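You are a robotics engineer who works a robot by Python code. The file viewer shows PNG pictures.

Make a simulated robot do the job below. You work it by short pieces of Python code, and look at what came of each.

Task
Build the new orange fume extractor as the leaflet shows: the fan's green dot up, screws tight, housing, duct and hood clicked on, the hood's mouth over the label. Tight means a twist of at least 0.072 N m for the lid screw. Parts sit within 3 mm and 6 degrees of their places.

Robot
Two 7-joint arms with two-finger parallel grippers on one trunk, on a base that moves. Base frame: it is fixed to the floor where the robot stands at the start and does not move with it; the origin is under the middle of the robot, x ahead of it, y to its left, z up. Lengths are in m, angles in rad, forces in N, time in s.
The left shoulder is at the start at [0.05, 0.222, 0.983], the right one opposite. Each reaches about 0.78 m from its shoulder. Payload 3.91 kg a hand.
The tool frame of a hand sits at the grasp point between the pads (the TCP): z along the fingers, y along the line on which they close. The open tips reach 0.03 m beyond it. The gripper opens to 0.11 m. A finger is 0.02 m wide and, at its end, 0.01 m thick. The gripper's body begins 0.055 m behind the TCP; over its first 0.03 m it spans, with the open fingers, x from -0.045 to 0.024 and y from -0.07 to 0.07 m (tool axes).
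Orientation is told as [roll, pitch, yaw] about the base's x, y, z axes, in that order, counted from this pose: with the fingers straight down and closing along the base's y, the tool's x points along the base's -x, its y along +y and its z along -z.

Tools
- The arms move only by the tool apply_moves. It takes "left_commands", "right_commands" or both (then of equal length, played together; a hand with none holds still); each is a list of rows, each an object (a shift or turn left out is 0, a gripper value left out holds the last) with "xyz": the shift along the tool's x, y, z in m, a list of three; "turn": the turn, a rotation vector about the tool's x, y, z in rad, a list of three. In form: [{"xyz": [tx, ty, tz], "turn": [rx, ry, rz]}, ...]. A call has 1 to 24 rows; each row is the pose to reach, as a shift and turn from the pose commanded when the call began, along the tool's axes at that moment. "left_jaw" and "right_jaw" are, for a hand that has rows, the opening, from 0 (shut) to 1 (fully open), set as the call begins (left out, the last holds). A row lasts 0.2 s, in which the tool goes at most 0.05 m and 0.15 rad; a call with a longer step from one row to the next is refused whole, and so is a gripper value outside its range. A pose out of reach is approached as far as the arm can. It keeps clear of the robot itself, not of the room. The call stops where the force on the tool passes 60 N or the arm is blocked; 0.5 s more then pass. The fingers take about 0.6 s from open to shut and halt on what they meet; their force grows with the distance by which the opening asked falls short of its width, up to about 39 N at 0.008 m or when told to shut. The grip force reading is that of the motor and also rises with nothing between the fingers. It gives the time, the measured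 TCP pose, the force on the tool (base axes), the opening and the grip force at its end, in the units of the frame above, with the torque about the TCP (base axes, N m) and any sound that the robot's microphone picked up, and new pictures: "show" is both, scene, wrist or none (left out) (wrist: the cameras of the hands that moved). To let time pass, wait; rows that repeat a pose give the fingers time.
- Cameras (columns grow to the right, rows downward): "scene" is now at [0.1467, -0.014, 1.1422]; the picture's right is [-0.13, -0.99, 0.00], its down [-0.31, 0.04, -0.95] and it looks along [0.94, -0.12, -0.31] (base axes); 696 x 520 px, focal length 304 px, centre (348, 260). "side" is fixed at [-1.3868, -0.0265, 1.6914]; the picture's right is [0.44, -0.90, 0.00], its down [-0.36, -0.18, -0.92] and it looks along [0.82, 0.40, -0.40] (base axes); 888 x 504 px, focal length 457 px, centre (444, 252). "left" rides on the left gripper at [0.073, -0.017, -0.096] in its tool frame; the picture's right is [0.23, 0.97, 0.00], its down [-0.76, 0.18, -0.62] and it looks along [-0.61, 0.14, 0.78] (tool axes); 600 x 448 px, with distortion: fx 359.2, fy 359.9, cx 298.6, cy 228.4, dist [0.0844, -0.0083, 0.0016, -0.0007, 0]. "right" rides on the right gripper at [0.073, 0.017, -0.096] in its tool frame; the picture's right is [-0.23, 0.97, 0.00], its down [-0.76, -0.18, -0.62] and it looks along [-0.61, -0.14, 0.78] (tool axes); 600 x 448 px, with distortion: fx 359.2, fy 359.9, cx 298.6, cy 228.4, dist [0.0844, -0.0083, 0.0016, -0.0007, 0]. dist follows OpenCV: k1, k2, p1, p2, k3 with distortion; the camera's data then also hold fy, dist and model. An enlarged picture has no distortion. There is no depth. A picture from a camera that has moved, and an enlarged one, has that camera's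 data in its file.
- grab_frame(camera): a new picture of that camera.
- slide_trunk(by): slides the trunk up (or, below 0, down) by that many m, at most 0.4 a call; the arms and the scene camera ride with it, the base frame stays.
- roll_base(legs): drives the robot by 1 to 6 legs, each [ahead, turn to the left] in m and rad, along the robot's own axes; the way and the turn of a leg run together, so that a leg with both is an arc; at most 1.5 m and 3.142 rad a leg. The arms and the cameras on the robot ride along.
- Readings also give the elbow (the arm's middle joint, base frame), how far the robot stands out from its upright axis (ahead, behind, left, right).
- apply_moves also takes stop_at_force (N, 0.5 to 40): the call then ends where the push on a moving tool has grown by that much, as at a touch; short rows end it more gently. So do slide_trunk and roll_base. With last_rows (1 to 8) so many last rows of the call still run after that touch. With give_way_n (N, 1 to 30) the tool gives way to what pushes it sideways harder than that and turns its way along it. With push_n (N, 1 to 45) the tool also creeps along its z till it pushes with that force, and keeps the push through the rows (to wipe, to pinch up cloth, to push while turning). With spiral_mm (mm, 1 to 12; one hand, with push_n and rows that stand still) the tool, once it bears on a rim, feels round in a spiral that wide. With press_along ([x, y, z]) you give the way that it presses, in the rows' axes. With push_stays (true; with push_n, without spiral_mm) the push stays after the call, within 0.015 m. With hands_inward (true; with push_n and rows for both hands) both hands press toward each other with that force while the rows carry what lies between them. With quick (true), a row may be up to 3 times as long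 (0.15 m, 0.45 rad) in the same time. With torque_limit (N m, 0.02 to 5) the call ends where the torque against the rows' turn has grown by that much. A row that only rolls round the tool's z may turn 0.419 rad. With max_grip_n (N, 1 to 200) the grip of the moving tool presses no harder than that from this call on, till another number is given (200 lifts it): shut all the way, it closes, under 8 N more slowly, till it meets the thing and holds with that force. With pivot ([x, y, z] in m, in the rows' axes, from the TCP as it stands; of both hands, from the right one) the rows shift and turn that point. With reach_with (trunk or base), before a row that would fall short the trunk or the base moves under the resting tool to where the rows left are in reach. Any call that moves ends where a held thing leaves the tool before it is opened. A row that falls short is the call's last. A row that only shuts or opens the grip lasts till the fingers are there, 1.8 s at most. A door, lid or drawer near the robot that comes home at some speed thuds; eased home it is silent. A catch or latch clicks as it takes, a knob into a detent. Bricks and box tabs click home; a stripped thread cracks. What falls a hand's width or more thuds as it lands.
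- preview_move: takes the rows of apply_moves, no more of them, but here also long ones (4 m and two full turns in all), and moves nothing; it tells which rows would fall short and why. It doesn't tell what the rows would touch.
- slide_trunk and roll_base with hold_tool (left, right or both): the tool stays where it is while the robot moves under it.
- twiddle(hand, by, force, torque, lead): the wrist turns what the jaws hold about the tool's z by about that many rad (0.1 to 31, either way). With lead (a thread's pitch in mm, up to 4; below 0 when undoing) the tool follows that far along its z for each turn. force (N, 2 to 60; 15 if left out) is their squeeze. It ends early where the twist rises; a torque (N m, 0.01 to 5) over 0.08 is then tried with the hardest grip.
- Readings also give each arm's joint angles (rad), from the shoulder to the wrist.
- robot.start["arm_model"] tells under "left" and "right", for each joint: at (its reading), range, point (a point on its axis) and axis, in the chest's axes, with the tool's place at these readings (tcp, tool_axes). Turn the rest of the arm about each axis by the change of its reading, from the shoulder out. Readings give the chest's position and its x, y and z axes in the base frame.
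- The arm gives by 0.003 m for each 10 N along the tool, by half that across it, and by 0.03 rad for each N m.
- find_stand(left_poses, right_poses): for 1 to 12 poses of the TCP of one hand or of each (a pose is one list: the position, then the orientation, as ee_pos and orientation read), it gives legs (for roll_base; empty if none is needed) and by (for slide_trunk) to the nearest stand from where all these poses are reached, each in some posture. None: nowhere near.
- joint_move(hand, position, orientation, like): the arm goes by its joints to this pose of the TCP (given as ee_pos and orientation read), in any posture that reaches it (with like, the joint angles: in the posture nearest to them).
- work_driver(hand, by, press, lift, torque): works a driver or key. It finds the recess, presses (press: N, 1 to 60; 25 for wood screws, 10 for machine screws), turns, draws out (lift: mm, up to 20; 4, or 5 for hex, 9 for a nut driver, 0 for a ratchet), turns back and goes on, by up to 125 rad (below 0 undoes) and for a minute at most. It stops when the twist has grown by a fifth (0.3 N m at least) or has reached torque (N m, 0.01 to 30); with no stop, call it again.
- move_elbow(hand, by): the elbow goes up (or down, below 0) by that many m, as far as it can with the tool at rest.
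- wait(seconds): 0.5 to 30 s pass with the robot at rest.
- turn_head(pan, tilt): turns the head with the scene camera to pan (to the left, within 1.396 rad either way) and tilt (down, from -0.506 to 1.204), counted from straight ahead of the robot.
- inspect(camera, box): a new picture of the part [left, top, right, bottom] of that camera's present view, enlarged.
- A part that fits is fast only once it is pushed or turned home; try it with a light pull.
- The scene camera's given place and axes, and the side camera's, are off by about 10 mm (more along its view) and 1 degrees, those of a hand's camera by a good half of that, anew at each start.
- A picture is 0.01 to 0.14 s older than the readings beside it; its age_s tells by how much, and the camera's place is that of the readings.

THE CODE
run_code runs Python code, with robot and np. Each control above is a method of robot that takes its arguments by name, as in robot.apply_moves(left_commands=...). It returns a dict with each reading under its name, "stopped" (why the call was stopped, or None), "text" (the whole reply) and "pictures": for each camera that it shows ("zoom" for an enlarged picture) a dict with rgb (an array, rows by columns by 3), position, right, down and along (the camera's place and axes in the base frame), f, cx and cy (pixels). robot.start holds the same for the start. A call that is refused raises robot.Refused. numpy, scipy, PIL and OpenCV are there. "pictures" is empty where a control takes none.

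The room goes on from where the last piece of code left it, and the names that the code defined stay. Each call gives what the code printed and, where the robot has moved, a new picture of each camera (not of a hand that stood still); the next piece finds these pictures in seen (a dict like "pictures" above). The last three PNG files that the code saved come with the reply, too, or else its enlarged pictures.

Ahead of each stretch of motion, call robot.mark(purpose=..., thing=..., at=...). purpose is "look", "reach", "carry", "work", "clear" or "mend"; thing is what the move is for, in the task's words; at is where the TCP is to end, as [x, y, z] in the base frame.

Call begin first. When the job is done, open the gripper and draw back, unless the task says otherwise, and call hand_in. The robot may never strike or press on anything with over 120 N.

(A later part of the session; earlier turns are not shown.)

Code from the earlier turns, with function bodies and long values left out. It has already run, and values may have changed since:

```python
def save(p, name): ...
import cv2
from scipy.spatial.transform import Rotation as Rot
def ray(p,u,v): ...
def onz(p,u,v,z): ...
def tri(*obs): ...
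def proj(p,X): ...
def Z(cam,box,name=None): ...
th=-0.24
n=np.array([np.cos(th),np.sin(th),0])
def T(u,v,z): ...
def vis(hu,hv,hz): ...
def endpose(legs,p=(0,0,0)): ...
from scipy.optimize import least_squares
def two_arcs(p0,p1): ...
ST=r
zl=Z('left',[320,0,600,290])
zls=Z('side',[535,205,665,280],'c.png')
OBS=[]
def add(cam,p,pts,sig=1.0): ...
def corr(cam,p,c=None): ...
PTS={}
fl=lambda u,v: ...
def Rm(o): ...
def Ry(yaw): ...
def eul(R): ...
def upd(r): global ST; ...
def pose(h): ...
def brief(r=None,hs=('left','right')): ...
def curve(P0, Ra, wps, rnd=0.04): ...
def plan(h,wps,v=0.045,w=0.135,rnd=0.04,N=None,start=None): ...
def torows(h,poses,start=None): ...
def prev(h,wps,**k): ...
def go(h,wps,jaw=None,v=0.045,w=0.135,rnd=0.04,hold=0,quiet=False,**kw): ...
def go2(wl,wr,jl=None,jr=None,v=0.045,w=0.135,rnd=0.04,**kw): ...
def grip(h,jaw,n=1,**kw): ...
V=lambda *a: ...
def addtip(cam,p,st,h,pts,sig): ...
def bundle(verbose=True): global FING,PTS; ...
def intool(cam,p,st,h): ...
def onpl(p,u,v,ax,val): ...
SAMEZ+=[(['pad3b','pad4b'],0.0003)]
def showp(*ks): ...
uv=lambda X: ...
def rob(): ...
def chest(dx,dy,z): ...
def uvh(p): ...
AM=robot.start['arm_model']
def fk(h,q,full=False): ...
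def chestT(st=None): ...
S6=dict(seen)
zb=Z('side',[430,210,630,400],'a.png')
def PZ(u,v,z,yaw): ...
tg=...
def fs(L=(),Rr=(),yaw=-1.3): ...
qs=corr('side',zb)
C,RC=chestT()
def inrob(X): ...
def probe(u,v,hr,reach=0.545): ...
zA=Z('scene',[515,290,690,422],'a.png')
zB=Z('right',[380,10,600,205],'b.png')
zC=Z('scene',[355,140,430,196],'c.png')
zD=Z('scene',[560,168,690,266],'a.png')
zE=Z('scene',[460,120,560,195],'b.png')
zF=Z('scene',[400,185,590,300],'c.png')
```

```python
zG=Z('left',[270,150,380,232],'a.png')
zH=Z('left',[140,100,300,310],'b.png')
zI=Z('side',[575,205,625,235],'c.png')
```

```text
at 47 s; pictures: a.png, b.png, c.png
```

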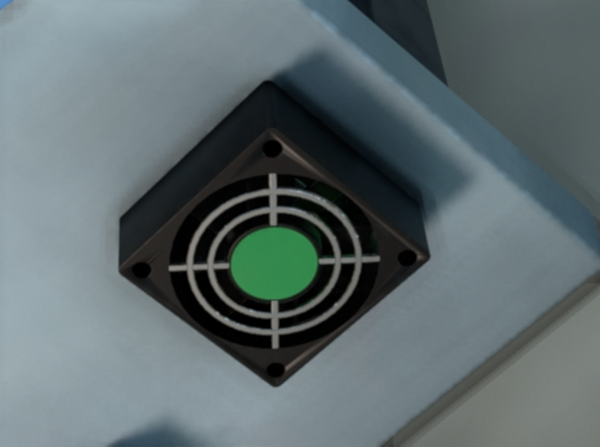

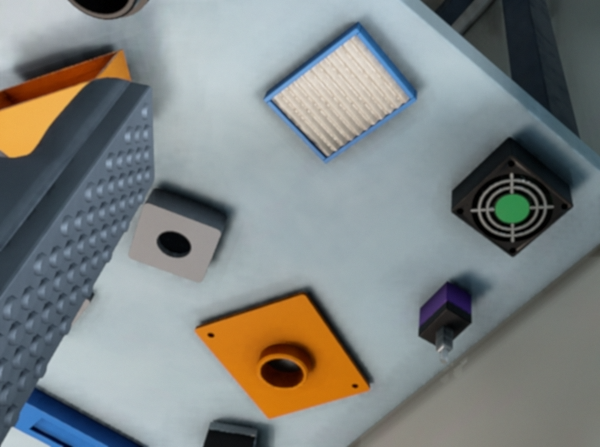

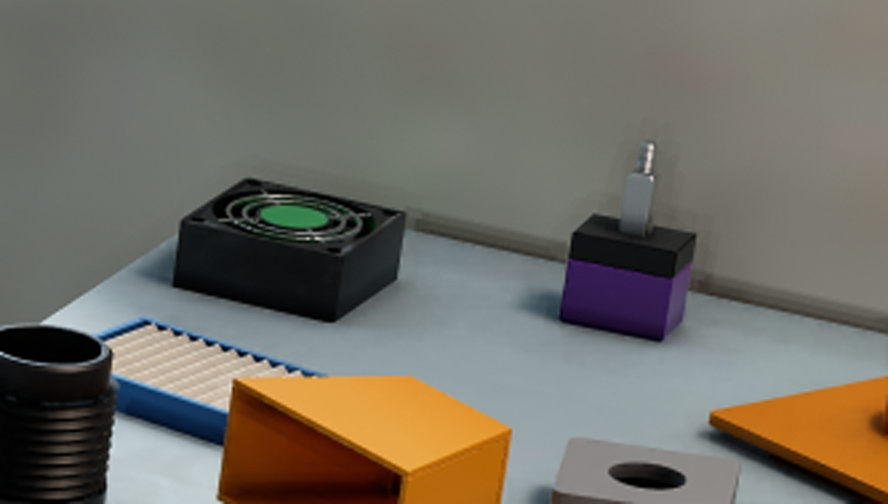

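```python
add('scene',zA,dict(base1=(358,487),base2=(77,155),base3=(356,30),base4=(660,314),pegA=(330,365),pegB=(191,209),pegC=(313,151),pegD=(457,296),base1b=(281,512),base2b=(29,202)),2)
add('right',zB,dict(base1=(275,54),base2=(544,147),base3=(335,430),pegA=(269,165),pegB=(394,206),pegC=(314,327),pegD=(198,293),base1b=(244,32)),1.5)
add('scene',zC,dict(fhA=(267,323),fhB=(162,189),fhC=(372,134),fhD=(486,263),fan=(322,226),fanAb=(250,439)),3)
add('left',zG,dict(fhA=(272,148),fhB=(406,257),fhC=(275,369),fhD=(141,270),fan=(274,263),fanAb=(268,80)),2)
add('side',zI,dict(fan=(294,216),purple=(648,141),grey=(646,475),hood1=(234,379),hood2=(414,377),hood3=(511,430),hood4=(409,474),fanAb=(173,285)),5)
add('left',zH,dict(lidh1=(355,386),lidh2=(211,335),grey=(173,244),f1=(264,100),f2=(357,25),f3=(417,98),f4=(327,162),hood1=(122,52)),1.2)
add('scene',zD,dict(hh1=(123,171),hh2=(611,315),sc1=(122,78),sc2=(191,54),ho1=(77,159),ho2=(318,87),ho3=(667,329),ho4=(408,424)),2.5)
add('scene',zE,dict(lidh1=(91,121),lidh2=(434,309),grey=(421,482)),3)
add('scene',zF,dict(hood1=(436,205),hood2=(456,115),hood3=(583,125),hood4=(671,224),f1=(224,168),f2=(61,193),f3=(25,112),f4=(178,90),washer=(659,396),ductt=(373,279)),2)
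add('left',zl,dict(ho1=fl(296,201),ho2=fl(381,219),ho3=fl(339,326),ho4=fl(249,297),sc1=fl(371,193),sc2=fl(397,198),f2=fl(146,128),f3=fl(177,96),f1=fl(193,148),ductt=fl(100,197)),2)
add('side',zls,dict(ho1=(555,209),ho2=(687,243),ho3=(628,291),ho4=(491,254),sc2=(710,250),ductt=(276,141),pegB=(204,240),pegC=(266,257)),3)
add('left',S6['left'],dict(ductt=(122,86),washer=(43,103)),1)
add('right',S6['right'],dict(washer=(498,209),knob=(361,252)),1)
SAMEZ+=[(['pegA','pegB','pegC','pegD'],0.0003),(['fhA','fhB','fhC','fhD'],0.0003),(['f1','f2','f3','f4'],0.0005),(['ho1','ho2','ho3','ho4','hh1','hh2'],0.0005),(['sc1','sc2'],0.0003),(['base1b','fanAb','pad3b'],0.0005)]
s=bundle()
for k,X in PTS.items(): print(k,X,uv(X)[:2])
def seg(*prs):
    for a,b in prs:
        d=PTS[b]-PTS[a]; print(a,b,np.linalg.norm(d).round(4),np.arctan2(d[1],d[0]).round(3))
def loop(*k): seg(*[(k[i],k[(i+1)%len(k)]) for i in range(len(k))])
loop('pegA','pegB','pegC','pegD');loop('fhA','fhB','fhC','fhD');loop('base1','base2','base3','base4');loop('ho1','ho2','ho3','ho4');loop('f1','f2','f3','f4');seg(('hh1','hh2'),('lidh1','lidh2'))
```

```text
scene [ 0.      0.0116 -0.0077 -0.0093 -0.0212 -0.0083]
side [-0.0005 -0.001  -0.0089 -0.0062 -0.0026 -0.0064]
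left [-0.0001 -0.0044 -0.0044 -0.0047  0.0049  0.0063]
right [ 0.0024  0.0001 -0.0064 -0.0249 -0.011  -0.0089]
fing [0.0099 0.0015 0.0291] rms 1.446710402324999
bad 65 scene hood4 [ 4.4514 -0.6115]
bad 95 right pad4 [-0.9924  2.5388]
bad 98 left knob [-2.3903  2.9865]
bad 159 left hood1 [-21.0969  24.1917]
bad 171 scene hood1 [-5.6764  0.1934]
bad 209 left tip [ 2.5135 -0.4656]
base1 [0.7037 0.4161 0.8366] (0.585, 0.571)
base1b [0.7038 0.4158 0.8028] (0.585, 0.571)
base2 [0.8    0.3947 0.8363] (0.683, 0.574)
base3 [0.7754 0.282  0.8366] (0.686, 0.458)
base4 [0.6792 0.3031 0.8365] (0.588, 0.456)
corner [0.6804 0.4709 0.7961] (0.549, 0.619)
ductt [0.8969 0.3469 0.8625] (0.789, 0.55)
f1 [0.9954 0.2967 0.8125] (0.896, 0.525)
f2 [1.0261 0.3698 0.8125] (0.909, 0.603)
f3 [1.0785 0.3459 0.8124] (0.965, 0.592)
f4 [1.0475 0.2743 0.8124] (0.952, 0.515)
fBL [0.6142 0.018  0.8063] (0.592, 0.163)
fBR [ 0.5259 -0.3926  0.8065] (0.604, -0.256)
fTL [ 0.7601 -0.0132  1.0662] (0.741, 0.168)
fTR [ 0.6706 -0.4253  1.0659] (0.752, -0.254)
fan [1.1699 0.3119 0.8255] (1.062, 0.581)
fanAb [1.1471 0.3472 0.802 ] (1.032, 0.61)
fhA [1.151  0.3415 0.8252] (1.037, 0.605)
fhB [1.2    0.3307 0.8252] (1.087, 0.606)
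fhC [1.1896 0.2816 0.8252] (1.089, 0.556)
fhD [1.1406 0.2921 0.8252] (1.038, 0.555)
grey [0.979  0.1653 0.8215] (0.912, 0.393)
hh1 [0.8937 0.1326 0.8402] (0.837, 0.341)
hh2 [0.7802 0.0804 0.8404] (0.739, 0.264)
ho1 [0.9049 0.1392 0.8402] (0.846, 0.35)
ho2 [0.8803 0.0428 0.8401] (0.845, 0.251)
ho3 [0.7688 0.0718 0.84  ] (0.73, 0.253)
ho4 [0.7935 0.1674 0.8401] (0.731, 0.351)
hood1 [0.9107 0.2895 0.8556] (0.816, 0.498)
hood2 [0.9369 0.2376 0.8565] (0.854, 0.454)
hood3 [0.9022 0.2005 0.8567] (0.829, 0.409)
hood4 [0.85   0.2238 0.8563] (0.772, 0.419)
knob [0.6759 0.1855 0.8158] (0.612, 0.341)
lidh1 [1.1564 0.0835 0.8102] (1.103, 0.356)
lidh2 [1.0312 0.0808 0.8102] (0.982, 0.324)
pad1 [ 0.6231 -0.4827  0.813 ] (0.72, -0.321)
pad2 [ 0.6039 -0.5369  0.8131] (0.714, -0.378)
pad3 [ 0.5303 -0.5103  0.8132] (0.636, -0.37)
pad3b [ 0.5302 -0.5103  0.8021] (0.636, -0.37)
pad4 [ 0.5497 -0.4558  0.8129] (0.642, -0.312)
pad4b [ 0.5496 -0.4559  0.8019] (0.642, -0.312)
pegA [0.7203 0.3788 0.82  ] (0.61, 0.539)
pegB [0.7696 0.3677 0.82  ] (0.66, 0.54)
pegC [0.7589 0.3187 0.8201] (0.661, 0.49)
pegD [0.7096 0.3295 0.8201] (0.611, 0.489)
purple [1.1787 0.1979 0.8674] (1.098, 0.472)
rTL [ 1.0633 -0.2379  1.0665] (1.089, 0.022)
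rTR [ 0.9354 -0.6396  1.0676] (1.061, -0.399)
red [ 0.5237 -0.5444  0.8181] (0.638, -0.404)
rivet [ 0.6214 -0.6208  0.8107] (0.751, -0.455)
sc1 [0.9253 0.0601 0.8227] (0.884, 0.278)
sc2 [0.9187 0.0286 0.8227] (0.886, 0.246)
tip [0.7483 0.2563 0.8073] (0.666, 0.427)
washer [0.8102 0.2498 0.8086] (0.728, 0.435)
pegA pegB 0.0506 -0.221
pegB pegC 0.0502 -1.787
pegC pegD 0.0505 2.926
pegD pegA 0.0505 1.357
fhA fhB 0.0501 -0.216
fhB fhC 0.0503 -1.779
fhC fhD 0.0501 2.93
fhD fhA 0.0505 1.362
base1 base2 0.0986 -0.218
base2 base3 0.1154 -1.785
base3 base4 0.0986 2.926
base4 base1 0.1157 1.357
ho1 ho2 0.0995 -1.821
ho2 ho3 0.1151 2.887
ho3 ho4 0.0987 1.318
ho4 ho1 0.1149 -0.248
f1 f2 0.0793 1.173
f2 f3 0.0576 -0.429
f3 f4 0.078 -1.98
f4 f1 0.0567 2.736
hh1 hh2 0.1249 -2.711
lidh1 lidh2 0.1253 -3.12
at 47 s; pictures: none, as the robot has not moved
```

```python
fanc=np.mean([PTS['fh'+k] for k in 'ABCD'],0); pegc=np.mean([PTS['peg'+k] for k in 'ABCD'],0); yfan=-0.212; ypeg=-0.216
print(fanc,pegc)
def at(c,z): return V(c[0],c[1],z)
wp=[(at(fanc,1.02)+V(-0.02,0.02,0),Ry(yfan-0.2)),(at(fanc,0.895),Ry(yfan))]
prev('left',wp+[(at(fanc,0.841),Ry(yfan))]);
prev('left',wp+[(at(fanc,0.841),Ry(yfan)),(at(fanc,0.95),Ry(yfan)),(at(pegc,0.95),Ry(yfan))]);
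print(uv(onz(corr('scene',zC),10,152,0.801)),uv(onz(corr('scene',zC),560,12,0.801)),uv(onz(corr('left',zG),400,447,0.801)),uv(onz(corr('left',zG),598,280,0.801)))
```

```text
[1.1703 0.3115 0.8252] [0.7396 0.3487 0.82  ]
12 left hand would fall short: row 12 (row 12: joint 1, 2 at its end (1 is at the shoulder); short by 0.016 m and 0.0 rad; another posture of the arm reaches the last pose; with reach_with the robot looks for a place from which the rows are in reach)
23 left hand would fall short: row 16, 17, 18, 19, 20, 21, 22, 23 (row 16: joint 1, 2 at its end (1 is at the shoulder); short by 0.006 m and 0.0 rad; another posture of the arm reaches the last pose; with reach_with the robot looks for a place from which the rows are in reach)
(1.146, 0.618, 0.801) (1.15, 0.472, 0.801) (1.152, 0.55, 0.801) (1.147, 0.63, 0.801)
at 47 s; pictures: scene, side
```

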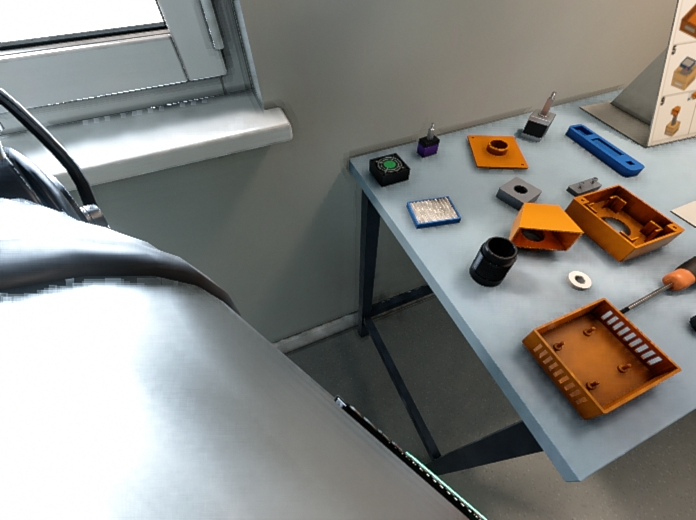

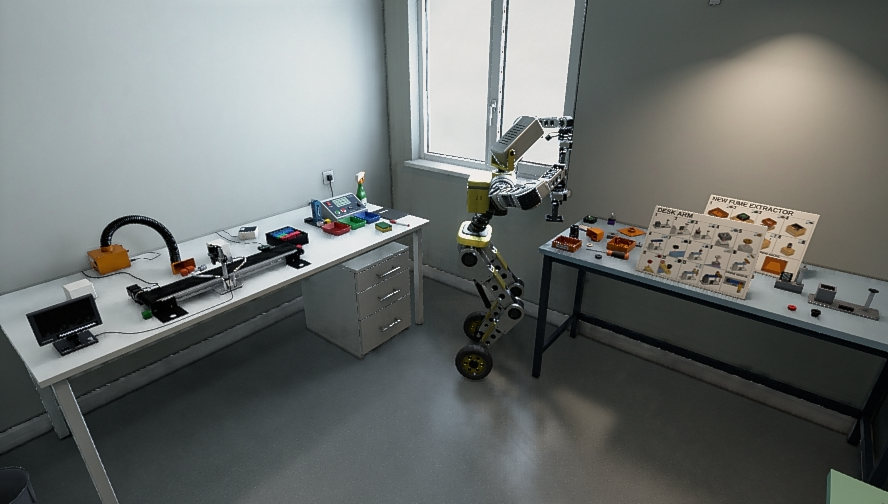

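```python
def ik(h,P,R,q0,st=None,elz=None,CR=None):
    C,RC=CR or chestT(st); lo,hi=np.array(AM[h]['range']).T; q0=np.clip(np.array(q0,float),lo+0.02,hi-0.02)
    def f(q):
        p,r,pts,_=fk(h,q,True)
        e=np.r_[(C+RC@p-P)*100,Rot.from_matrix((RC@r).T@R).as_rotvec()*20,(q-q0)*0.02]
        if elz is not None: e=np.r_[e,((C+RC@pts[3])[2]-elz)*5]
        return e
    s=least_squares(f,q0,bounds=(lo+0.01,hi-0.01)); return s.x,float(np.linalg.norm(s.fun[:6]))
def jpath(h,qa,qb,N=9):
    C,RC=chestT()
    for s in np.linspace(0,1,N):
        p,r,pts,_=fk(h,qa+(qb-qa)*s,True)
        print(round(s,2),'tcp',uv(C+RC@p),'wrist',uv(C+RC@pts[5]),'elbow',uv(C+RC@pts[3]),eul(RC@r).round(2))
qa=np.array(ST['left_joint angles'])
for q0 in ([1.6,0.6,-2.0,1.2,1.4,-1.1,0.7],):
  for P,y,ez in [(at(fanc,0.841),yfan,1.09),(at(pegc,0.86),ypeg,1.12),(at(pegc,0.86),ypeg-1.571,1.12),(at(fanc,0.93),yfan,1.17),(at(fanc,0.97)+V(-0.03,0.02,0),yfan,1.19)]:
    qb,e=ik('left',P,Ry(y),q0,elz=ez); print(qb,e)
jpath('left',qa,qb)
```

```text
[ 1.6473  0.7363 -1.8737  1.2257  1.7119 -1.3544  1.5284] 2.3646755361207448e-05
[ 1.7316 -0.0941 -1.8414  1.4472  1.7713 -1.3112  2.5522] 5.5769936959863646e-05
[ 1.7315 -0.094  -1.8414  1.4472  1.7712 -1.3112  0.9812] 1.4607063780808252e-05
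[ 2.0058  0.6683 -2.2119  1.2287  2.0178 -1.3664  1.4668] 1.761885754890453e-05
[ 2.1102  0.7098 -2.1715  1.3853  2.0101 -1.4369  1.5857] 2.370286328281059e-05
0.0 tcp (0.888, 0.713, 1.166) wrist (0.888, 0.713, 1.356) elbow (0.934, 0.994, 1.307) [-0.   -0.   -1.27]
0.12 tcp (0.986, 0.768, 1.176) wrist (0.998, 0.806, 1.362) elbow (0.946, 1.074, 1.27) [-0.2  -0.06 -0.83]
0.25 tcp (1.054, 0.815, 1.141) wrist (1.085, 0.886, 1.315) elbow (0.962, 1.124, 1.208) [-0.41  0.06 -0.52]
0.38 tcp (1.088, 0.822, 1.076) wrist (1.144, 0.912, 1.234) elbow (0.984, 1.133, 1.14) [-0.53  0.27 -0.36]
0.5 tcp (1.088, 0.782, 1.011) wrist (1.169, 0.875, 1.156) elbow (1.009, 1.104, 1.085) [-0.55  0.47 -0.33]
0.62 tcp (1.06, 0.716, 0.967) wrist (1.159, 0.793, 1.109) elbow (1.031, 1.047, 1.061) [-0.47  0.58 -0.33]
0.75 tcp (1.023, 0.654, 0.945) wrist (1.12, 0.703, 1.1) elbow (1.042, 0.98, 1.074) [-0.3   0.54 -0.32]
0.88 tcp (1.006, 0.612, 0.943) wrist (1.07, 0.632, 1.12) elbow (1.036, 0.919, 1.121) [-0.12  0.34 -0.28]
1.0 tcp (1.029, 0.593, 0.97) wrist (1.029, 0.593, 1.16) elbow (1.007, 0.879, 1.19) [ 0.    0.   -0.21]
at 47 s; pictures: none, as the robot has not moved
```

```python
def futureC(leg,z=None):
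    e=endpose([leg],rob()); return V(e[0],e[1],z or ST['chest position'][2]),Rot.from_euler('z',e[2]).as_matrix()
def jext(h,qa,qb,CR,show=False):
    C,RC=CR; mu=-9;mz=9;dev=0
    Pa=C+RC@fk(h,qa)[0];Pb=C+RC@fk(h,qb)[0]
    for s in np.linspace(0,1,11):
        p,r,pts,_=fk(h,qa+(qb-qa)*s,True); X=[C+RC@x for x in (p,pts[5],pts[3])]
        mu=max(mu,max(x@n for x in X)); mz=min(mz,X[0][2]); d=(Pb-Pa)/np.linalg.norm(Pb-Pa); k=np.clip((X[0]-Pa)@d,0,np.linalg.norm(Pb-Pa)); dev=max(dev,np.linalg.norm(X[0]-Pa-k*d))
        if show: print(round(s,2),'tcp',uv(X[0]),'wrist',uv(X[1]),'elbow',uv(X[2]),eul(RC@r).round(2))
    return round(mu,3),round(mz,3),round(dev,3)
CR=futureC([-0.012,-0.95]); print(uv(CR[0]))
for (u,v,z) in [(1.03,0.58,0.97),(0.95,0.56,1.02),(0.9,0.52,1.03),(0.8,0.5,1.05)]:
  for y in (yfan,yfan-1.571):
    for ez in (1.15,1.25):
      qb,e=ik('left',T(u,v,z),Ry(y),[2.2,1.0,-2.0,1.5,1.8,-1.3,0.9],elz=ez,CR=CR)
      print((u,v,z),round(y,2),ez,qb.round(2),round(e,3),jext('left',qa,qb,CR))
print()
for k,(u,v,z) in tg.items():
    qb,e=ik('left',T(u,v,z),Ry(-1.787),[1.8,1.0,-2.0,1.5,1.8,-1.3,0.9],elz=1.12,CR=CR); print(k,qb.round(2),round(e,3),uv(CR[0]+CR[1]@fk('left',qb,True)[2][3]))
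qb,e=ik('right',T(*tg['base']),Ry(-1.787),ST['right_joint angles'],elz=1.1,CR=CR); print(qb,e)
```

```text
(0.526, 0.909, 1.078)
(1.03, 0.58, 0.97) -0.21 1.15 [ 1.25  2.4  -1.26  1.85  1.82 -1.59  1.51] 0.0 (np.float64(1.03), np.float64(0.97), np.float64(0.128))
(1.03, 0.58, 0.97) -0.21 1.25 [ 0.76  2.52 -1.26  1.85  2.15 -1.22  1.34] 0.0 (np.float64(1.03), np.float64(0.97), np.float64(0.107))
(1.03, 0.58, 0.97) -1.78 1.15 [ 1.25  2.4  -1.26  1.85  1.82 -1.59 -0.06] 0.0 (np.float64(1.03), np.float64(0.97), np.float64(0.128))
(1.03, 0.58, 0.97) -1.78 1.25 [ 0.76  2.52 -1.26  1.85  2.15 -1.22 -0.23] 0.0 (np.float64(1.03), np.float64(0.97), np.float64(0.107))
(0.95, 0.56, 1.02) -0.21 1.15 [ 1.24  2.3  -1.    2.01  1.91 -1.76  1.81] 0.0 (np.float64(0.992), np.float64(1.02), np.float64(0.093))
(0.95, 0.56, 1.02) -0.21 1.25 [ 0.8   2.53 -0.97  2.01  2.16 -1.39  1.63] 0.0 (np.float64(0.95), np.float64(1.02), np.float64(0.074))
(0.95, 0.56, 1.02) -1.78 1.15 [ 1.24  2.3  -1.    2.01  1.91 -1.76  0.24] 0.0 (np.float64(0.992), np.float64(1.02), np.float64(0.093))
(0.95, 0.56, 1.02) -1.78 1.25 [ 0.8   2.53 -0.97  2.01  2.16 -1.39  0.06] 0.0 (np.float64(0.95), np.float64(1.02), np.float64(0.074))
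(0.9, 0.52, 1.03) -0.21 1.15 [ 1.14  2.12 -0.83  2.01  1.93 -1.79  2.03] 0.0 (np.float64(0.999), np.float64(1.03), np.float64(0.076))
(0.9, 0.52, 1.03) -0.21 1.25 [ 0.69  2.4  -0.75  2.01  2.17 -1.43  1.84] 0.0 (np.float64(0.952), np.float64(1.03), np.float64(0.056))
(0.9, 0.52, 1.03) -1.78 1.15 [ 1.14  2.12 -0.83  2.01  1.93 -1.79  0.46] 0.0 (np.float64(0.999), np.float64(1.03), np.float64(0.076))
(0.9, 0.52, 1.03) -1.78 1.25 [ 0.69  2.4  -0.75  2.01  2.17 -1.43  0.27] 0.0 (np.float64(0.952), np.float64(1.03), np.float64(0.056))
(0.8, 0.5, 1.05) -0.21 1.15 [ 0.77  1.87 -0.32  2.08  2.   -1.86  2.43] 0.0 (np.float64(0.989), np.float64(1.05), np.float64(0.053))
(0.8, 0.5, 1.05) -0.21 1.25 [ 0.49  2.26 -0.33  2.08  2.22 -1.49  2.21] 0.0 (np.float64(0.952), np.float64(1.05), np.float64(0.032))
(0.8, 0.5, 1.05) -1.78 1.15 [ 0.77  1.87 -0.32  2.08  2.   -1.86  0.86] 0.0 (np.float64(0.989), np.float64(1.05), np.float64(0.053))
(0.8, 0.5, 1.05) -1.78 1.25 [ 2.96  1.5  -2.44  2.03  1.9  -2.    1.01] 4.127 (np.float64(1.005), np.float64(1.026), np.float64(0.125))

fan [ 1.33  2.31 -1.7   1.74  1.69 -1.24 -0.16] 0.0 (0.996, 0.845, 1.12)
base [ 2.02  1.2  -2.22  2.32  1.53 -1.29  1.51] 0.0 (0.912, 0.559, 1.12)
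housing [ 2.    1.17 -2.32  1.35  1.82 -1.27  0.52] 0.0 (0.905, 0.553, 1.12)
filt [ 1.3   2.22 -1.65  2.16  1.54 -1.24  0.37] 0.0 (1.002, 0.819, 1.12)
lid [ 2.13  1.42 -2.56  0.82  1.93 -1.32 -0.24] 0.004 (0.955, 0.605, 1.094)
screw [ 1.91  1.01 -2.56  0.79  2.21 -1.24  0.01] 0.001 (0.87, 0.526, 1.118)
drv [ 1.88  0.99 -2.2   1.48  1.78 -1.22  0.84] 0.0 (0.86, 0.52, 1.12)
duct [ 1.17  1.97 -1.39  2.45  1.52 -1.33  0.93] 0.0 (1.003, 0.743, 1.12)
hood [ 0.66  1.77 -0.88  2.01  1.63 -1.32  0.73] 0.0 (0.986, 0.671, 1.12)
[ 1.4258 -0.3914 -1.5753  1.2434 -1.7247  1.4216 -1.943 ] 4.516286294463794
at 47 s; pictures: none, as the robot has not moved
```

```python
for dh in (0,-0.2,-0.35,-0.5):
  CR=futureC([-0.008 if dh else 0,dh]); print('dh',dh)
  for (u,v,z) in [(1.04,0.58,0.95),(0.97,0.58,1.0),(0.88,0.6,1.03)]:
    for ez in (1.12,1.18):
      qb,e=ik('left',T(u,v,z),Ry(yfan-0.1),[2.0,0.9,-2.0,1.5,1.8,-1.3,0.9],elz=ez,CR=CR)
      print('  ',(u,v,z),ez,qb.round(2),round(e,3),[float(x) for x in jext('left',qa,qb,CR)])
  for k in ('fan','base','filt','duct'):
    qb,e=ik('left',T(*tg[k]),Ry(yfan),[1.8,1.0,-2.0,1.5,1.8,-1.3,0.9],elz=1.1,CR=CR); print('  ',k,qb.round(2),round(e,3),uv(CR[0]+CR[1]@fk('left',qb,True)[2][3]))
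```

```text
dh 0
   (1.04, 0.58, 0.95) 1.12 [ 1.76  0.74 -1.68  1.29  1.7  -1.63  1.5 ] 0.0 [1.183, 0.929, 0.237]
   (1.04, 0.58, 0.95) 1.18 [ 2.05  0.66 -2.18  1.29  2.02 -1.4   1.43] 0.0 [1.18, 0.918, 0.218]
   (0.97, 0.58, 1.0) 1.12 [ 1.74  0.7  -1.45  1.46  1.67 -1.81  1.74] 0.0 [1.153, 0.976, 0.237]
   (0.97, 0.58, 1.0) 1.18 [ 2.03  0.68 -1.9   1.46  1.92 -1.58  1.68] 0.0 [1.155, 0.977, 0.225]
   (0.88, 0.6, 1.03) 1.12 [ 1.72  0.64 -1.3   1.69  1.74 -1.91  2.07] 0.0 [1.116, 1.01, 0.216]
   (0.88, 0.6, 1.03) 1.18 [ 2.    0.66 -1.68  1.69  1.93 -1.69  2.  ] 0.0 [1.119, 1.02, 0.205]
   fan [ 1.7   0.71 -1.97  1.19  1.78 -1.31  1.5 ] 0.0 (1.019, 0.856, 1.1)
   base [ 1.66 -0.08 -1.8   1.44  1.69 -1.35  2.56] 0.0 (0.857, 0.693, 1.1)
   filt [ 1.68  0.59 -1.91  1.51  1.68 -1.3   1.95] 0.0 (1.004, 0.825, 1.1)
   duct [ 1.66  0.41 -1.78  1.7   1.63 -1.39  2.34] 0.0 (0.972, 0.778, 1.1)
dh -0.2
   (1.04, 0.58, 0.95) 1.12 [ 1.86  1.07 -1.78  1.48  1.7  -1.63  1.56] 0.0 [1.147, 0.939, 0.192]
   (1.04, 0.58, 0.95) 1.18 [ 2.24  0.96 -2.36  1.48  1.96 -1.41  1.5 ] 0.0 [1.148, 0.927, 0.175]
   (0.97, 0.58, 1.0) 1.12 [ 1.81  1.02 -1.53  1.64  1.72 -1.81  1.8 ] 0.0 [1.114, 0.988, 0.197]
   (0.97, 0.58, 1.0) 1.18 [ 2.21  0.96 -2.08  1.64  1.92 -1.58  1.75] 0.0 [1.12, 0.981, 0.187]
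   (0.88, 0.6, 1.03) 1.12 [ 1.77  0.93 -1.34  1.86  1.8  -1.91  2.14] 0.0 [1.074, 1.018, 0.197]
   (0.88, 0.6, 1.03) 1.18 [ 2.15  0.93 -1.82  1.86  1.96 -1.68  2.07] 0.0 [1.082, 1.02, 0.193]
   fan [ 1.76  1.05 -2.01  1.39  1.71 -1.31  1.57] 0.0 (1.038, 0.859, 1.1)
   base [ 1.66  0.18 -1.8   1.62  1.65 -1.36  2.69] 0.0 (0.878, 0.663, 1.1)
   filt [ 1.72  0.9  -1.95  1.7   1.63 -1.3   2.03] 0.0 (1.025, 0.818, 1.1)
   duct [ 1.68  0.68 -1.8   1.87  1.6  -1.39  2.44] 0.0 (0.993, 0.76, 1.1)
dh -0.35
   (1.04, 0.58, 0.95) 1.12 [ 2.14  1.31 -2.05  1.62  1.71 -1.63  1.59] 0.0 [1.12, 0.943, 0.162]
   (1.04, 0.58, 0.95) 1.18 [ 2.51  1.21 -2.56  1.62  1.86 -1.48  1.55] 0.005 [1.122, 0.934, 0.154]
   (0.97, 0.58, 1.0) 1.12 [ 1.99  1.26 -1.71  1.77  1.75 -1.8   1.83] 0.0 [1.081, 0.993, 0.16]
   (0.97, 0.58, 1.0) 1.18 [ 2.55  1.15 -2.42  1.77  1.92 -1.58  1.77] 0.0 [1.093, 0.982, 0.154]
   (0.88, 0.6, 1.03) 1.12 [ 1.87  1.17 -1.42  1.99  1.86 -1.9   2.19] 0.0 [1.05, 1.024, 0.16]
   (0.88, 0.6, 1.03) 1.18 [ 2.42  1.12 -2.09  1.99  1.99 -1.68  2.1 ] 0.0 [1.053, 1.021, 0.16]
   fan [ 1.92  1.31 -2.17  1.54  1.67 -1.32  1.6 ] 0.0 (1.047, 0.859, 1.1)
   base [ 1.66  0.37 -1.81  1.78  1.62 -1.36  2.8 ] 0.0 (0.893, 0.636, 1.1)
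   filt [ 1.79  1.15 -2.03  1.84  1.59 -1.31  2.08] 0.0 (1.037, 0.813, 1.1)
   duct [ 1.71  0.91 -1.83  2.02  1.58 -1.4   2.51] 0.0 (1.007, 0.745, 1.1)
dh -0.5
   (1.04, 0.58, 0.95) 1.12 [ 0.32  1.71 -0.24  1.73  1.72 -1.63  1.58] 0.0 [1.044, 0.95, 0.072]
   (1.04, 0.58, 0.95) 1.18 [ 0.11  1.93 -0.24  1.73  1.91 -1.41  1.53] 0.0 [1.04, 0.95, 0.055]
   (0.97, 0.58, 1.0) 1.12 [ 2.87  1.47 -2.56  1.88  1.76 -1.83  1.84] 0.004 [1.07, 0.987, 0.148]
   (0.97, 0.58, 1.0) 1.18 [ 2.86  1.47 -2.56  1.88  1.76 -1.83  1.84] 0.034 [1.07, 0.987, 0.148]
   (0.88, 0.6, 1.03) 1.12 [ 2.28  1.4  -1.81  2.1   1.91 -1.9   2.2 ] 0.0 [1.047, 1.025, 0.13]
   (0.88, 0.6, 1.03) 1.18 [ 2.93  1.29 -2.56  2.1   1.99 -1.74  2.13] 0.007 [1.047, 1.02, 0.135]
   fan [ 0.17  1.66 -0.42  1.64  1.64 -1.32  1.6 ] 0.001 (1.046, 0.86, 1.099)
   base [ 1.67  0.58 -1.82  1.92  1.59 -1.36  2.9 ] 0.0 (0.904, 0.61, 1.1)
   filt [ 2.12  1.4  -2.36  1.96  1.56 -1.31  2.09] 0.0 (1.042, 0.811, 1.1)
   duct [ 1.77  1.14 -1.91  2.16  1.56 -1.4   2.56] 0.0 (1.017, 0.734, 1.1)
at 47 s; pictures: none, as the robot has not moved
```

```python
robot.mark(purpose='reach',thing='fan',at=[fanc[0],fanc[1],0.841])
r=upd(robot.roll_base(legs=[[-0.008,-0.32]])); brief(r); print(uvh(rob()))
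qa=np.array(ST['left_joint angles']); Pj=T(0.87,0.60,1.04); yj=-0.75
qb,e=ik('left',Pj,Ry(yj),[2.0,1.0,-1.7,1.9,1.9,-1.7,1.7],elz=1.16); print(qb,e,jext('left',qa,qb,chestT(),True))
```

```text
t 49.1 stopped None ['stops so far: 1']
  left [0.9315, 0.4053, 1.166] [-0.001, 0.0, -1.598] F [0.7, 0.2, -0.4] T [-0.01, 0.02, 0.01] w 0.1099 g 0.0 
     q [-0.253, 2.457, 0.806, 1.768, 2.487, -1.688, 0.744] el [1.1216, 0.6188, 1.3075]
  right [0.4855, 0.4615, 1.0213] [-0.001, 0.001, -1.605] F [0.0, -0.4, -0.3] T [0.01, 0.0, -0.03] w 0.0573 g 13.1 
     q [2.196, 1.134, -1.716, 2.281, -1.096, 1.721, -1.97] el [0.2379, 0.5975, 1.1607]
[ 0.5267  0.9042 -1.358 ]
0.0 tcp (0.809, 0.616, 1.167) wrist (0.809, 0.616, 1.357) elbow (0.942, 0.867, 1.307) [ 0.   0.  -1.6]
0.1 tcp (0.88, 0.643, 1.177) wrist (0.885, 0.66, 1.366) elbow (0.963, 0.927, 1.289) [-0.06 -0.07 -1.3 ]
0.2 tcp (0.936, 0.674, 1.169) wrist (0.952, 0.704, 1.355) elbow (0.983, 0.973, 1.255) [-0.17 -0.06 -1.05]
0.3 tcp (0.972, 0.696, 1.143) wrist (1.004, 0.736, 1.326) elbow (1.002, 1.001, 1.211) [-0.27  0.02 -0.87]
0.4 tcp (0.987, 0.702, 1.109) wrist (1.038, 0.747, 1.286) elbow (1.019, 1.008, 1.164) [-0.34  0.12 -0.76]
0.5 tcp (0.982, 0.692, 1.076) wrist (1.05, 0.735, 1.248) elbow (1.033, 0.995, 1.124) [-0.38  0.23 -0.73]
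0.6 tcp (0.963, 0.671, 1.051) wrist (1.041, 0.706, 1.22) elbow (1.044, 0.966, 1.096) [-0.37  0.3  -0.74]
0.7 tcp (0.935, 0.646, 1.036) wrist (1.012, 0.67, 1.208) elbow (1.05, 0.928, 1.085) [-0.32  0.31 -0.76]
0.8 tcp (0.905, 0.625, 1.031) wrist (0.969, 0.636, 1.209) elbow (1.051, 0.887, 1.093) [-0.23  0.27 -0.78]
0.9 tcp (0.881, 0.609, 1.032) wrist (0.919, 0.612, 1.219) elbow (1.045, 0.852, 1.12) [-0.12  0.17 -0.78]
1.0 tcp (0.87, 0.6, 1.04) wrist (0.87, 0.6, 1.23) elbow (1.031, 0.829, 1.16) [ 0.   -0.   -0.75]
[ 2.1538  1.0995 -1.7405  1.9717  1.953  -1.7902  1.7399] 5.7536318655204985e-06 (np.float64(1.051), np.float64(1.031), np.float64(0.168))
at 49 s; pictures: scene, right, left, side
```

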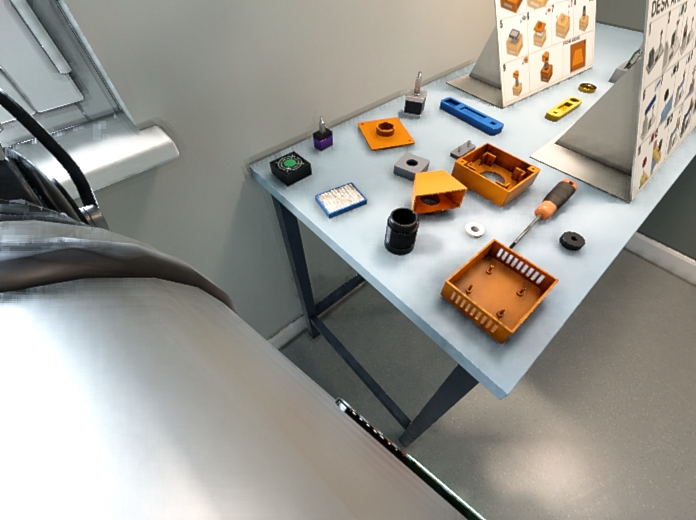

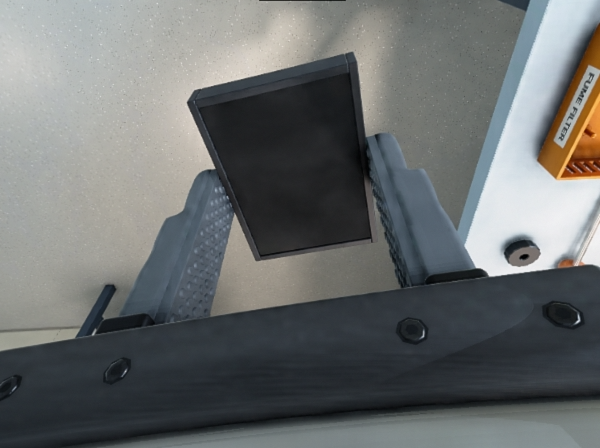

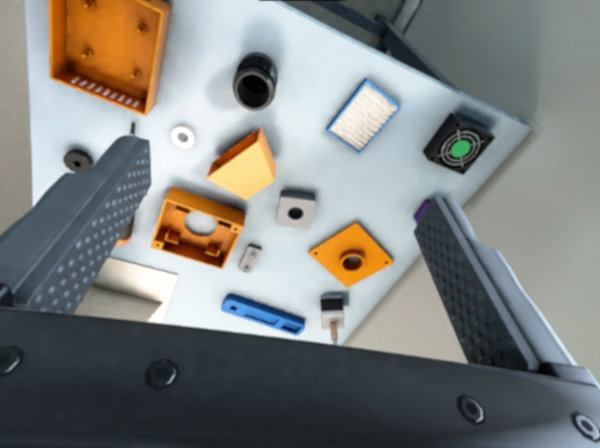

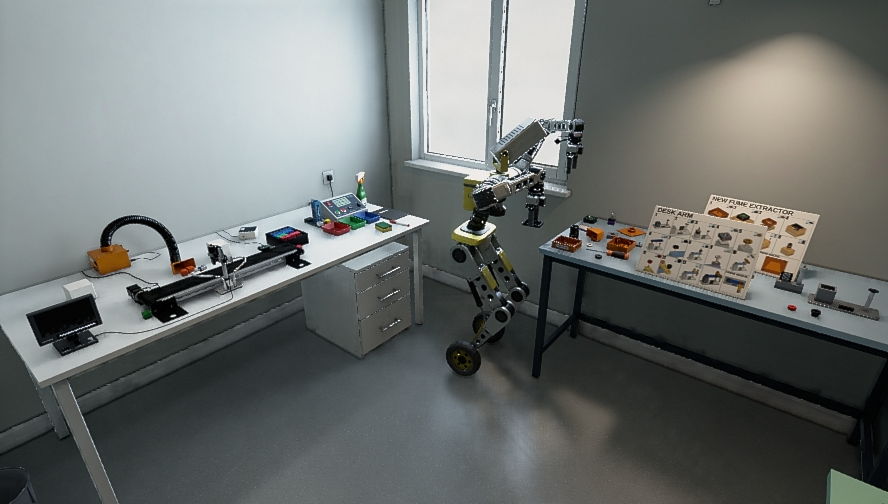

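```python
S7=dict(seen)
zJ=Z('left',[30,0,290,194],'a.png'); zK=Z('left',[135,120,395,314],'b.png'); zL=Z('left',[310,60,510,210],'c.png')
r=upd(robot.joint_move(hand='left',position=[float(x) for x in Pj],orientation=[0,0,yj],like=[float(x) for x in qb])); brief(r); print(uv(np.array(r['left_elbow'])))
wp=[(at(fanc,0.95),Ry(yfan)),(at(fanc,0.895),Ry(yfan))]
prev('left',wp+[(at(fanc,0.841),Ry(yfan)),(at(fanc,0.95),Ry(yfan)),(at(pegc,0.95),Ry(ypeg-np.pi/2)),(at(pegc,0.85),Ry(ypeg-np.pi/2))]);
```

```text
t 54.1 stopped None ['stops so far: 1']
  left [0.9869, 0.3768, 1.0397] [0.001, 0.003, -0.753] F [0.6, 0.4, 1.2] T [-0.03, -0.01, -0.03] w 0.1099 g 0.0 
     q [2.087, 1.105, -1.665, 1.974, 1.936, -1.817, 1.747] el [1.1991, 0.5548, 1.1556]
  right [0.4854, 0.4615, 1.021] [-0.001, 0.001, -1.605] F [-0.3, 0.1, -0.2] T [0.0, 0.01, 0.02] w 0.0573 g 13.9 
     q [2.197, 1.136, -1.723, 2.285, -1.1, 1.716, -1.97] el [0.2354, 0.5979, 1.1614]
(1.033, 0.824, 1.156)
24 every row is in reach
at 54 s; pictures: scene, left, side, a.png, b.png, c.png
```

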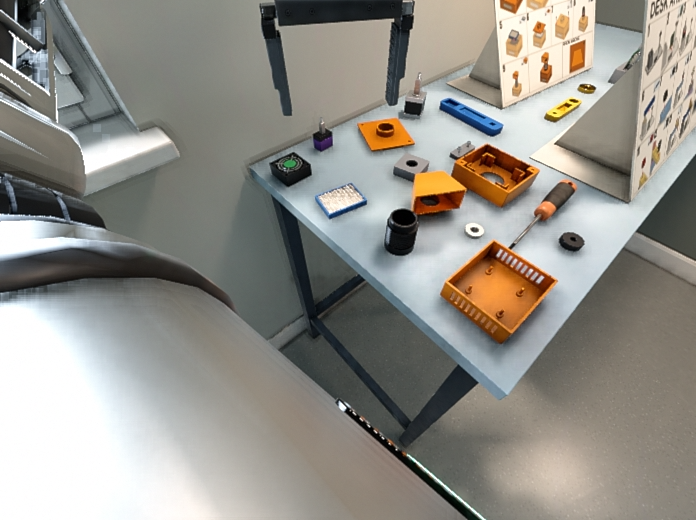

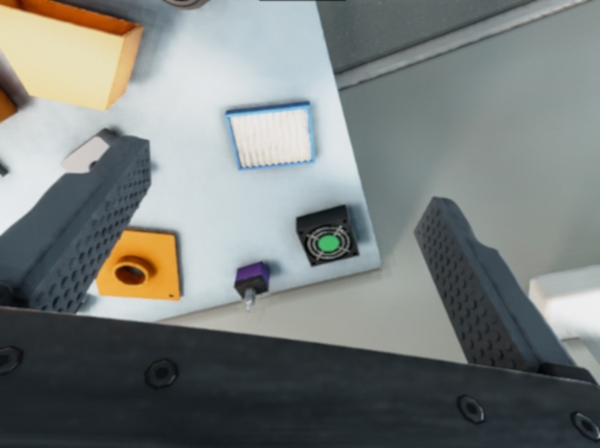

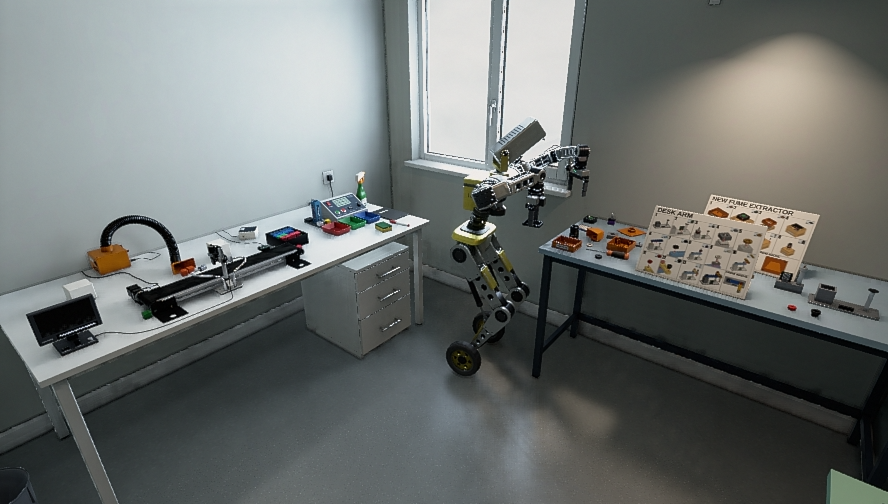

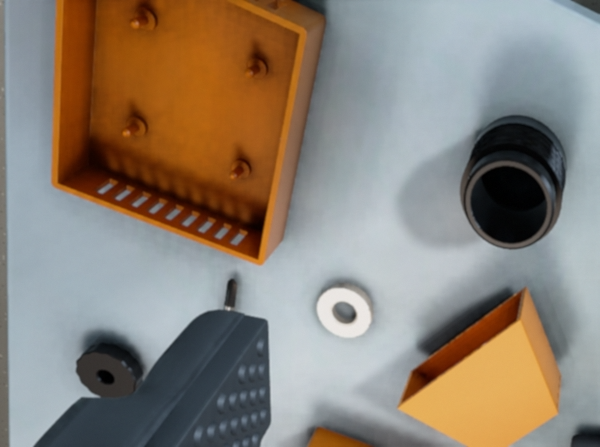

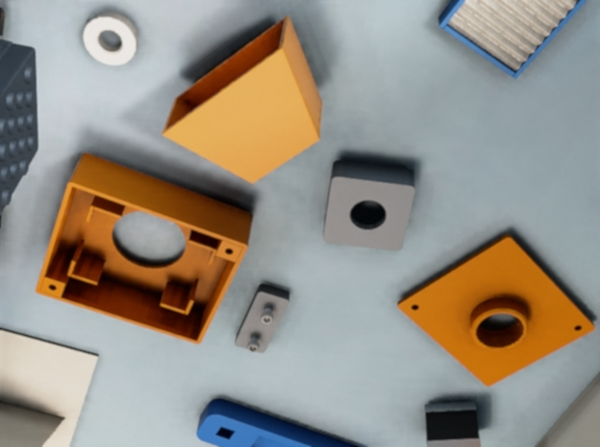

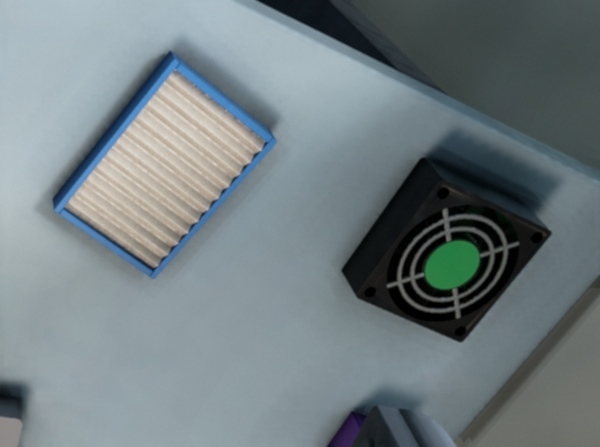

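```python
add('left',zJ,dict(pegA=(136,24),pegB=(251,72),pegC=(234,175),pegD=(127,132),base2=(306,29),base3=(261,265),base4=(52,184),washer=(343,312),knob=(106,376),ductt=(511,204),hood1=(519,319),hood4=(398,407),hood2=(558,414)),1.5)
add('left',zK,dict(hh1=(228,251),hh2=(52,287),lidh1=(577,327),lidh2=(415,307),grey=(367,214),hood3=(254,182),hood2=(319,138),sc1=(267,319),sc2=(253,347),ho2=(198,343),ho3=(37,291)),1.5)
add('left',zL,dict(fhA=(444,192),fhB=(537,238),fhC=(460,331),fhD=(370,292),fan=(452,264),f1=(56,210),f2=(175,61),f3=(276,142),f4=(154,278)),1.5)
OBS[:]=[o for o in OBS if not(o[0]=='left' and o[2]=='hood1' and o[3]==122)]
go('left',wp,jaw=0.74,rnd=0.05); print(uv(np.array(ST['left_elbow'])))
S8={'left':robot.grab_frame(camera='left')['pictures']['left']}; ST8=ST
zM=Z('left',[170,20,430,214],'a.png')
```

```text
t 56.1 stopped None ["left joints allow a turn about the tool's z of: [4.538, -1.396]", 'stops so far: 1']
  left [1.1706, 0.3117, 0.8964] [-0.004, -0.001, -0.21] F [-0.1, -0.1, 0.7] T [0.01, 0.01, 0.02] w 0.081 g 0.0 
     q [1.827, 1.312, -1.861, 1.557, 1.634, -1.525, 1.621] el [1.226, 0.5949, 1.0989]
(1.049, 0.869, 1.099)
at 56 s; pictures: scene, left, side, a.png
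```

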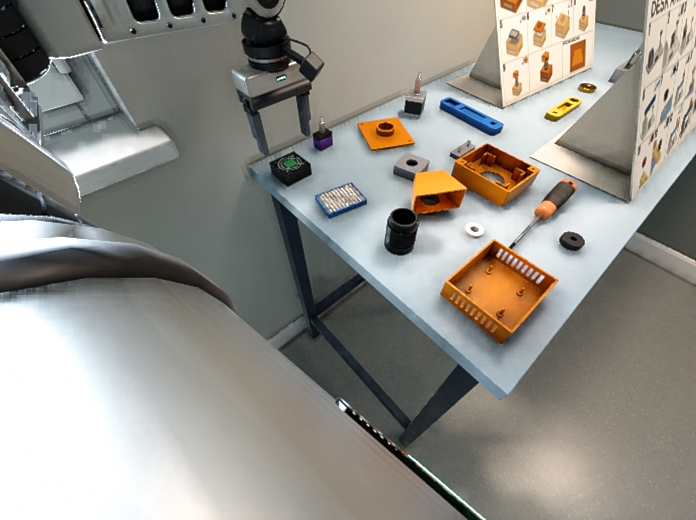

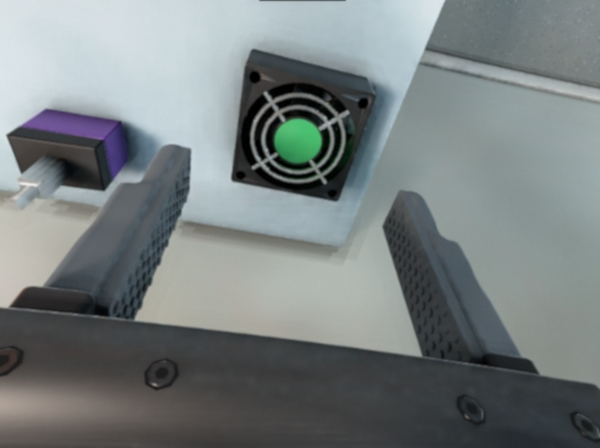

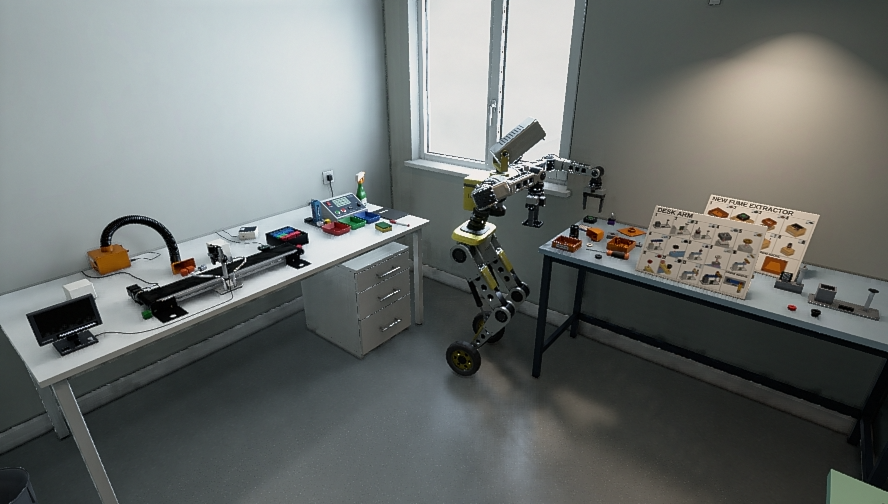

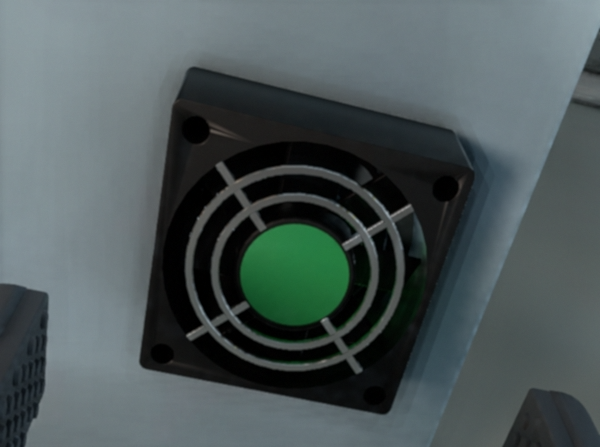

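```python
q=corr('left',zM)
for k,a in dict(fhD=(195,130),fhA=(446,189),fhB=(375,396),fhC=(162,353)).items(): print(k,onz(q,*a,0.8252),PTS[k])
add('left',zM,dict(fhD=(195,130),fhA=(446,189),fhB=(375,396),fhC=(162,353)),1.0)
zt1=Z('left',[130,130,230,205],'a.png'); zt2=Z('left',[360,175,460,250],'b.png')
```

```text
fhD [1.14   0.2917 0.8252] [1.1406 0.2921 0.8252]
fhA [1.1506 0.3411 0.8252] [1.151  0.3415 0.8252]
fhB [1.2    0.3306 0.8252] [1.2    0.3307 0.8252]
fhC [1.1891 0.2813 0.8252] [1.1896 0.2816 0.8252]
at 56 s; pictures: a.png, b.png
```

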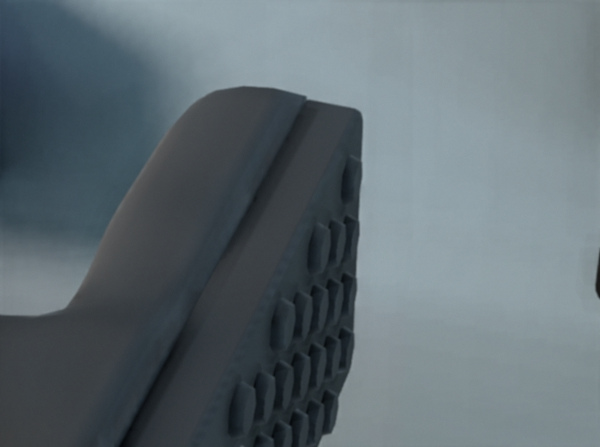

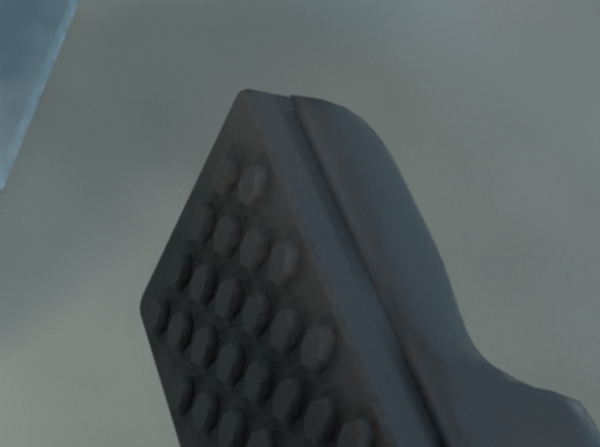

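```python
addtip('left',zt1,ST8,'left',{(1,-1):(363,111)},3); addtip('left',zt2,ST8,'left',{(1,1):(243,88),(-1,1):(138,308)},3)
s=bundle()
fanc=np.mean([PTS['fh'+k] for k in 'ABCD'],0); pegc=np.mean([PTS['peg'+k] for k in 'ABCD'],0); print(fanc,pegc)
def green(p):
    im=p['rgb'].astype(int); m=((im[...,1]-im[...,0]>35)&(im[...,1]-im[...,2]>20)).astype(np.uint8)
    nl,lab,stt,cen=cv2.connectedComponentsWithStats(m); i=1+np.argmax(stt[1:,4]); return cen[i]
r=go('left',[(at(fanc,0.841),Ry(yfan))],v=0.025,stop_at_force=6,show='wrist')
p=corr('left',r['pictures']['left']); g=onz(p,*green(p),0.8255); print('dot',g,g-fanc)
if not r['stopped'] and np.linalg.norm((g-fanc)[:2])<0.003:
    grip('left',0,max_grip_n=25)
    zN=Z('left',[160,70,460,294],'a.png'); FANG=ST
```

```text
scene [ 0.      0.012  -0.0074 -0.0089 -0.0209 -0.0086]
side [ 0.0004 -0.0002 -0.0081 -0.0062 -0.0027 -0.0067]
left [ 0.0019 -0.0046 -0.0039 -0.0042  0.0011  0.0055]
right [ 0.0024  0.0003 -0.0053 -0.0239 -0.0111 -0.0091]
fing [0.0098 0.0009 0.0287] rms 0.7235207799244604
bad 52 left hood3 [1.0767 4.2543]
bad 65 scene hood4 [ 4.7291 -0.6267]
bad 95 right pad4 [-1.4155  2.8192]
bad 98 left knob [-2.8663  3.0646]
bad 156 left f2 [0.4051 3.2766]
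bad 246 left tip [-4.7257  0.7843]
bad 247 left tip [-4.6047  0.5672]
[1.1693 0.3125 0.826 ] [0.7395 0.3482 0.8193]
t 58.7 stopped None ["left joints allow a turn about the tool's z of: [4.538, -1.396]", 'stops so far: 1']
  left [1.1697, 0.3119, 0.8394] [-0.004, -0.001, -0.21] F [0.5, -0.8, 0.3] T [-0.01, 0.02, -0.03] w 0.081 g 0.1 
     q [1.7, 1.302, -1.888, 1.55, 1.607, -1.372, 1.627] el [1.225, 0.5903, 1.0862]
dot [1.1689 0.3126 0.8255] [-0.0005  0.0001 -0.0005]
t 59.8 stopped None ["left joints allow a turn about the tool's z of: [4.538, -1.396]", 'stops so far: 1']
  left [1.1698, 0.3121, 0.8394] [0.004, -0.001, -0.212] F [-0.6, -0.4, -0.5] T [-0.02, 0.01, -0.01] w 0.0591 g 22.1 
     q [1.698, 1.297, -1.888, 1.543, 1.613, -1.381, 1.623] el [1.2265, 0.5882, 1.087]
at 60 s; pictures: scene, left, side, a.png
```

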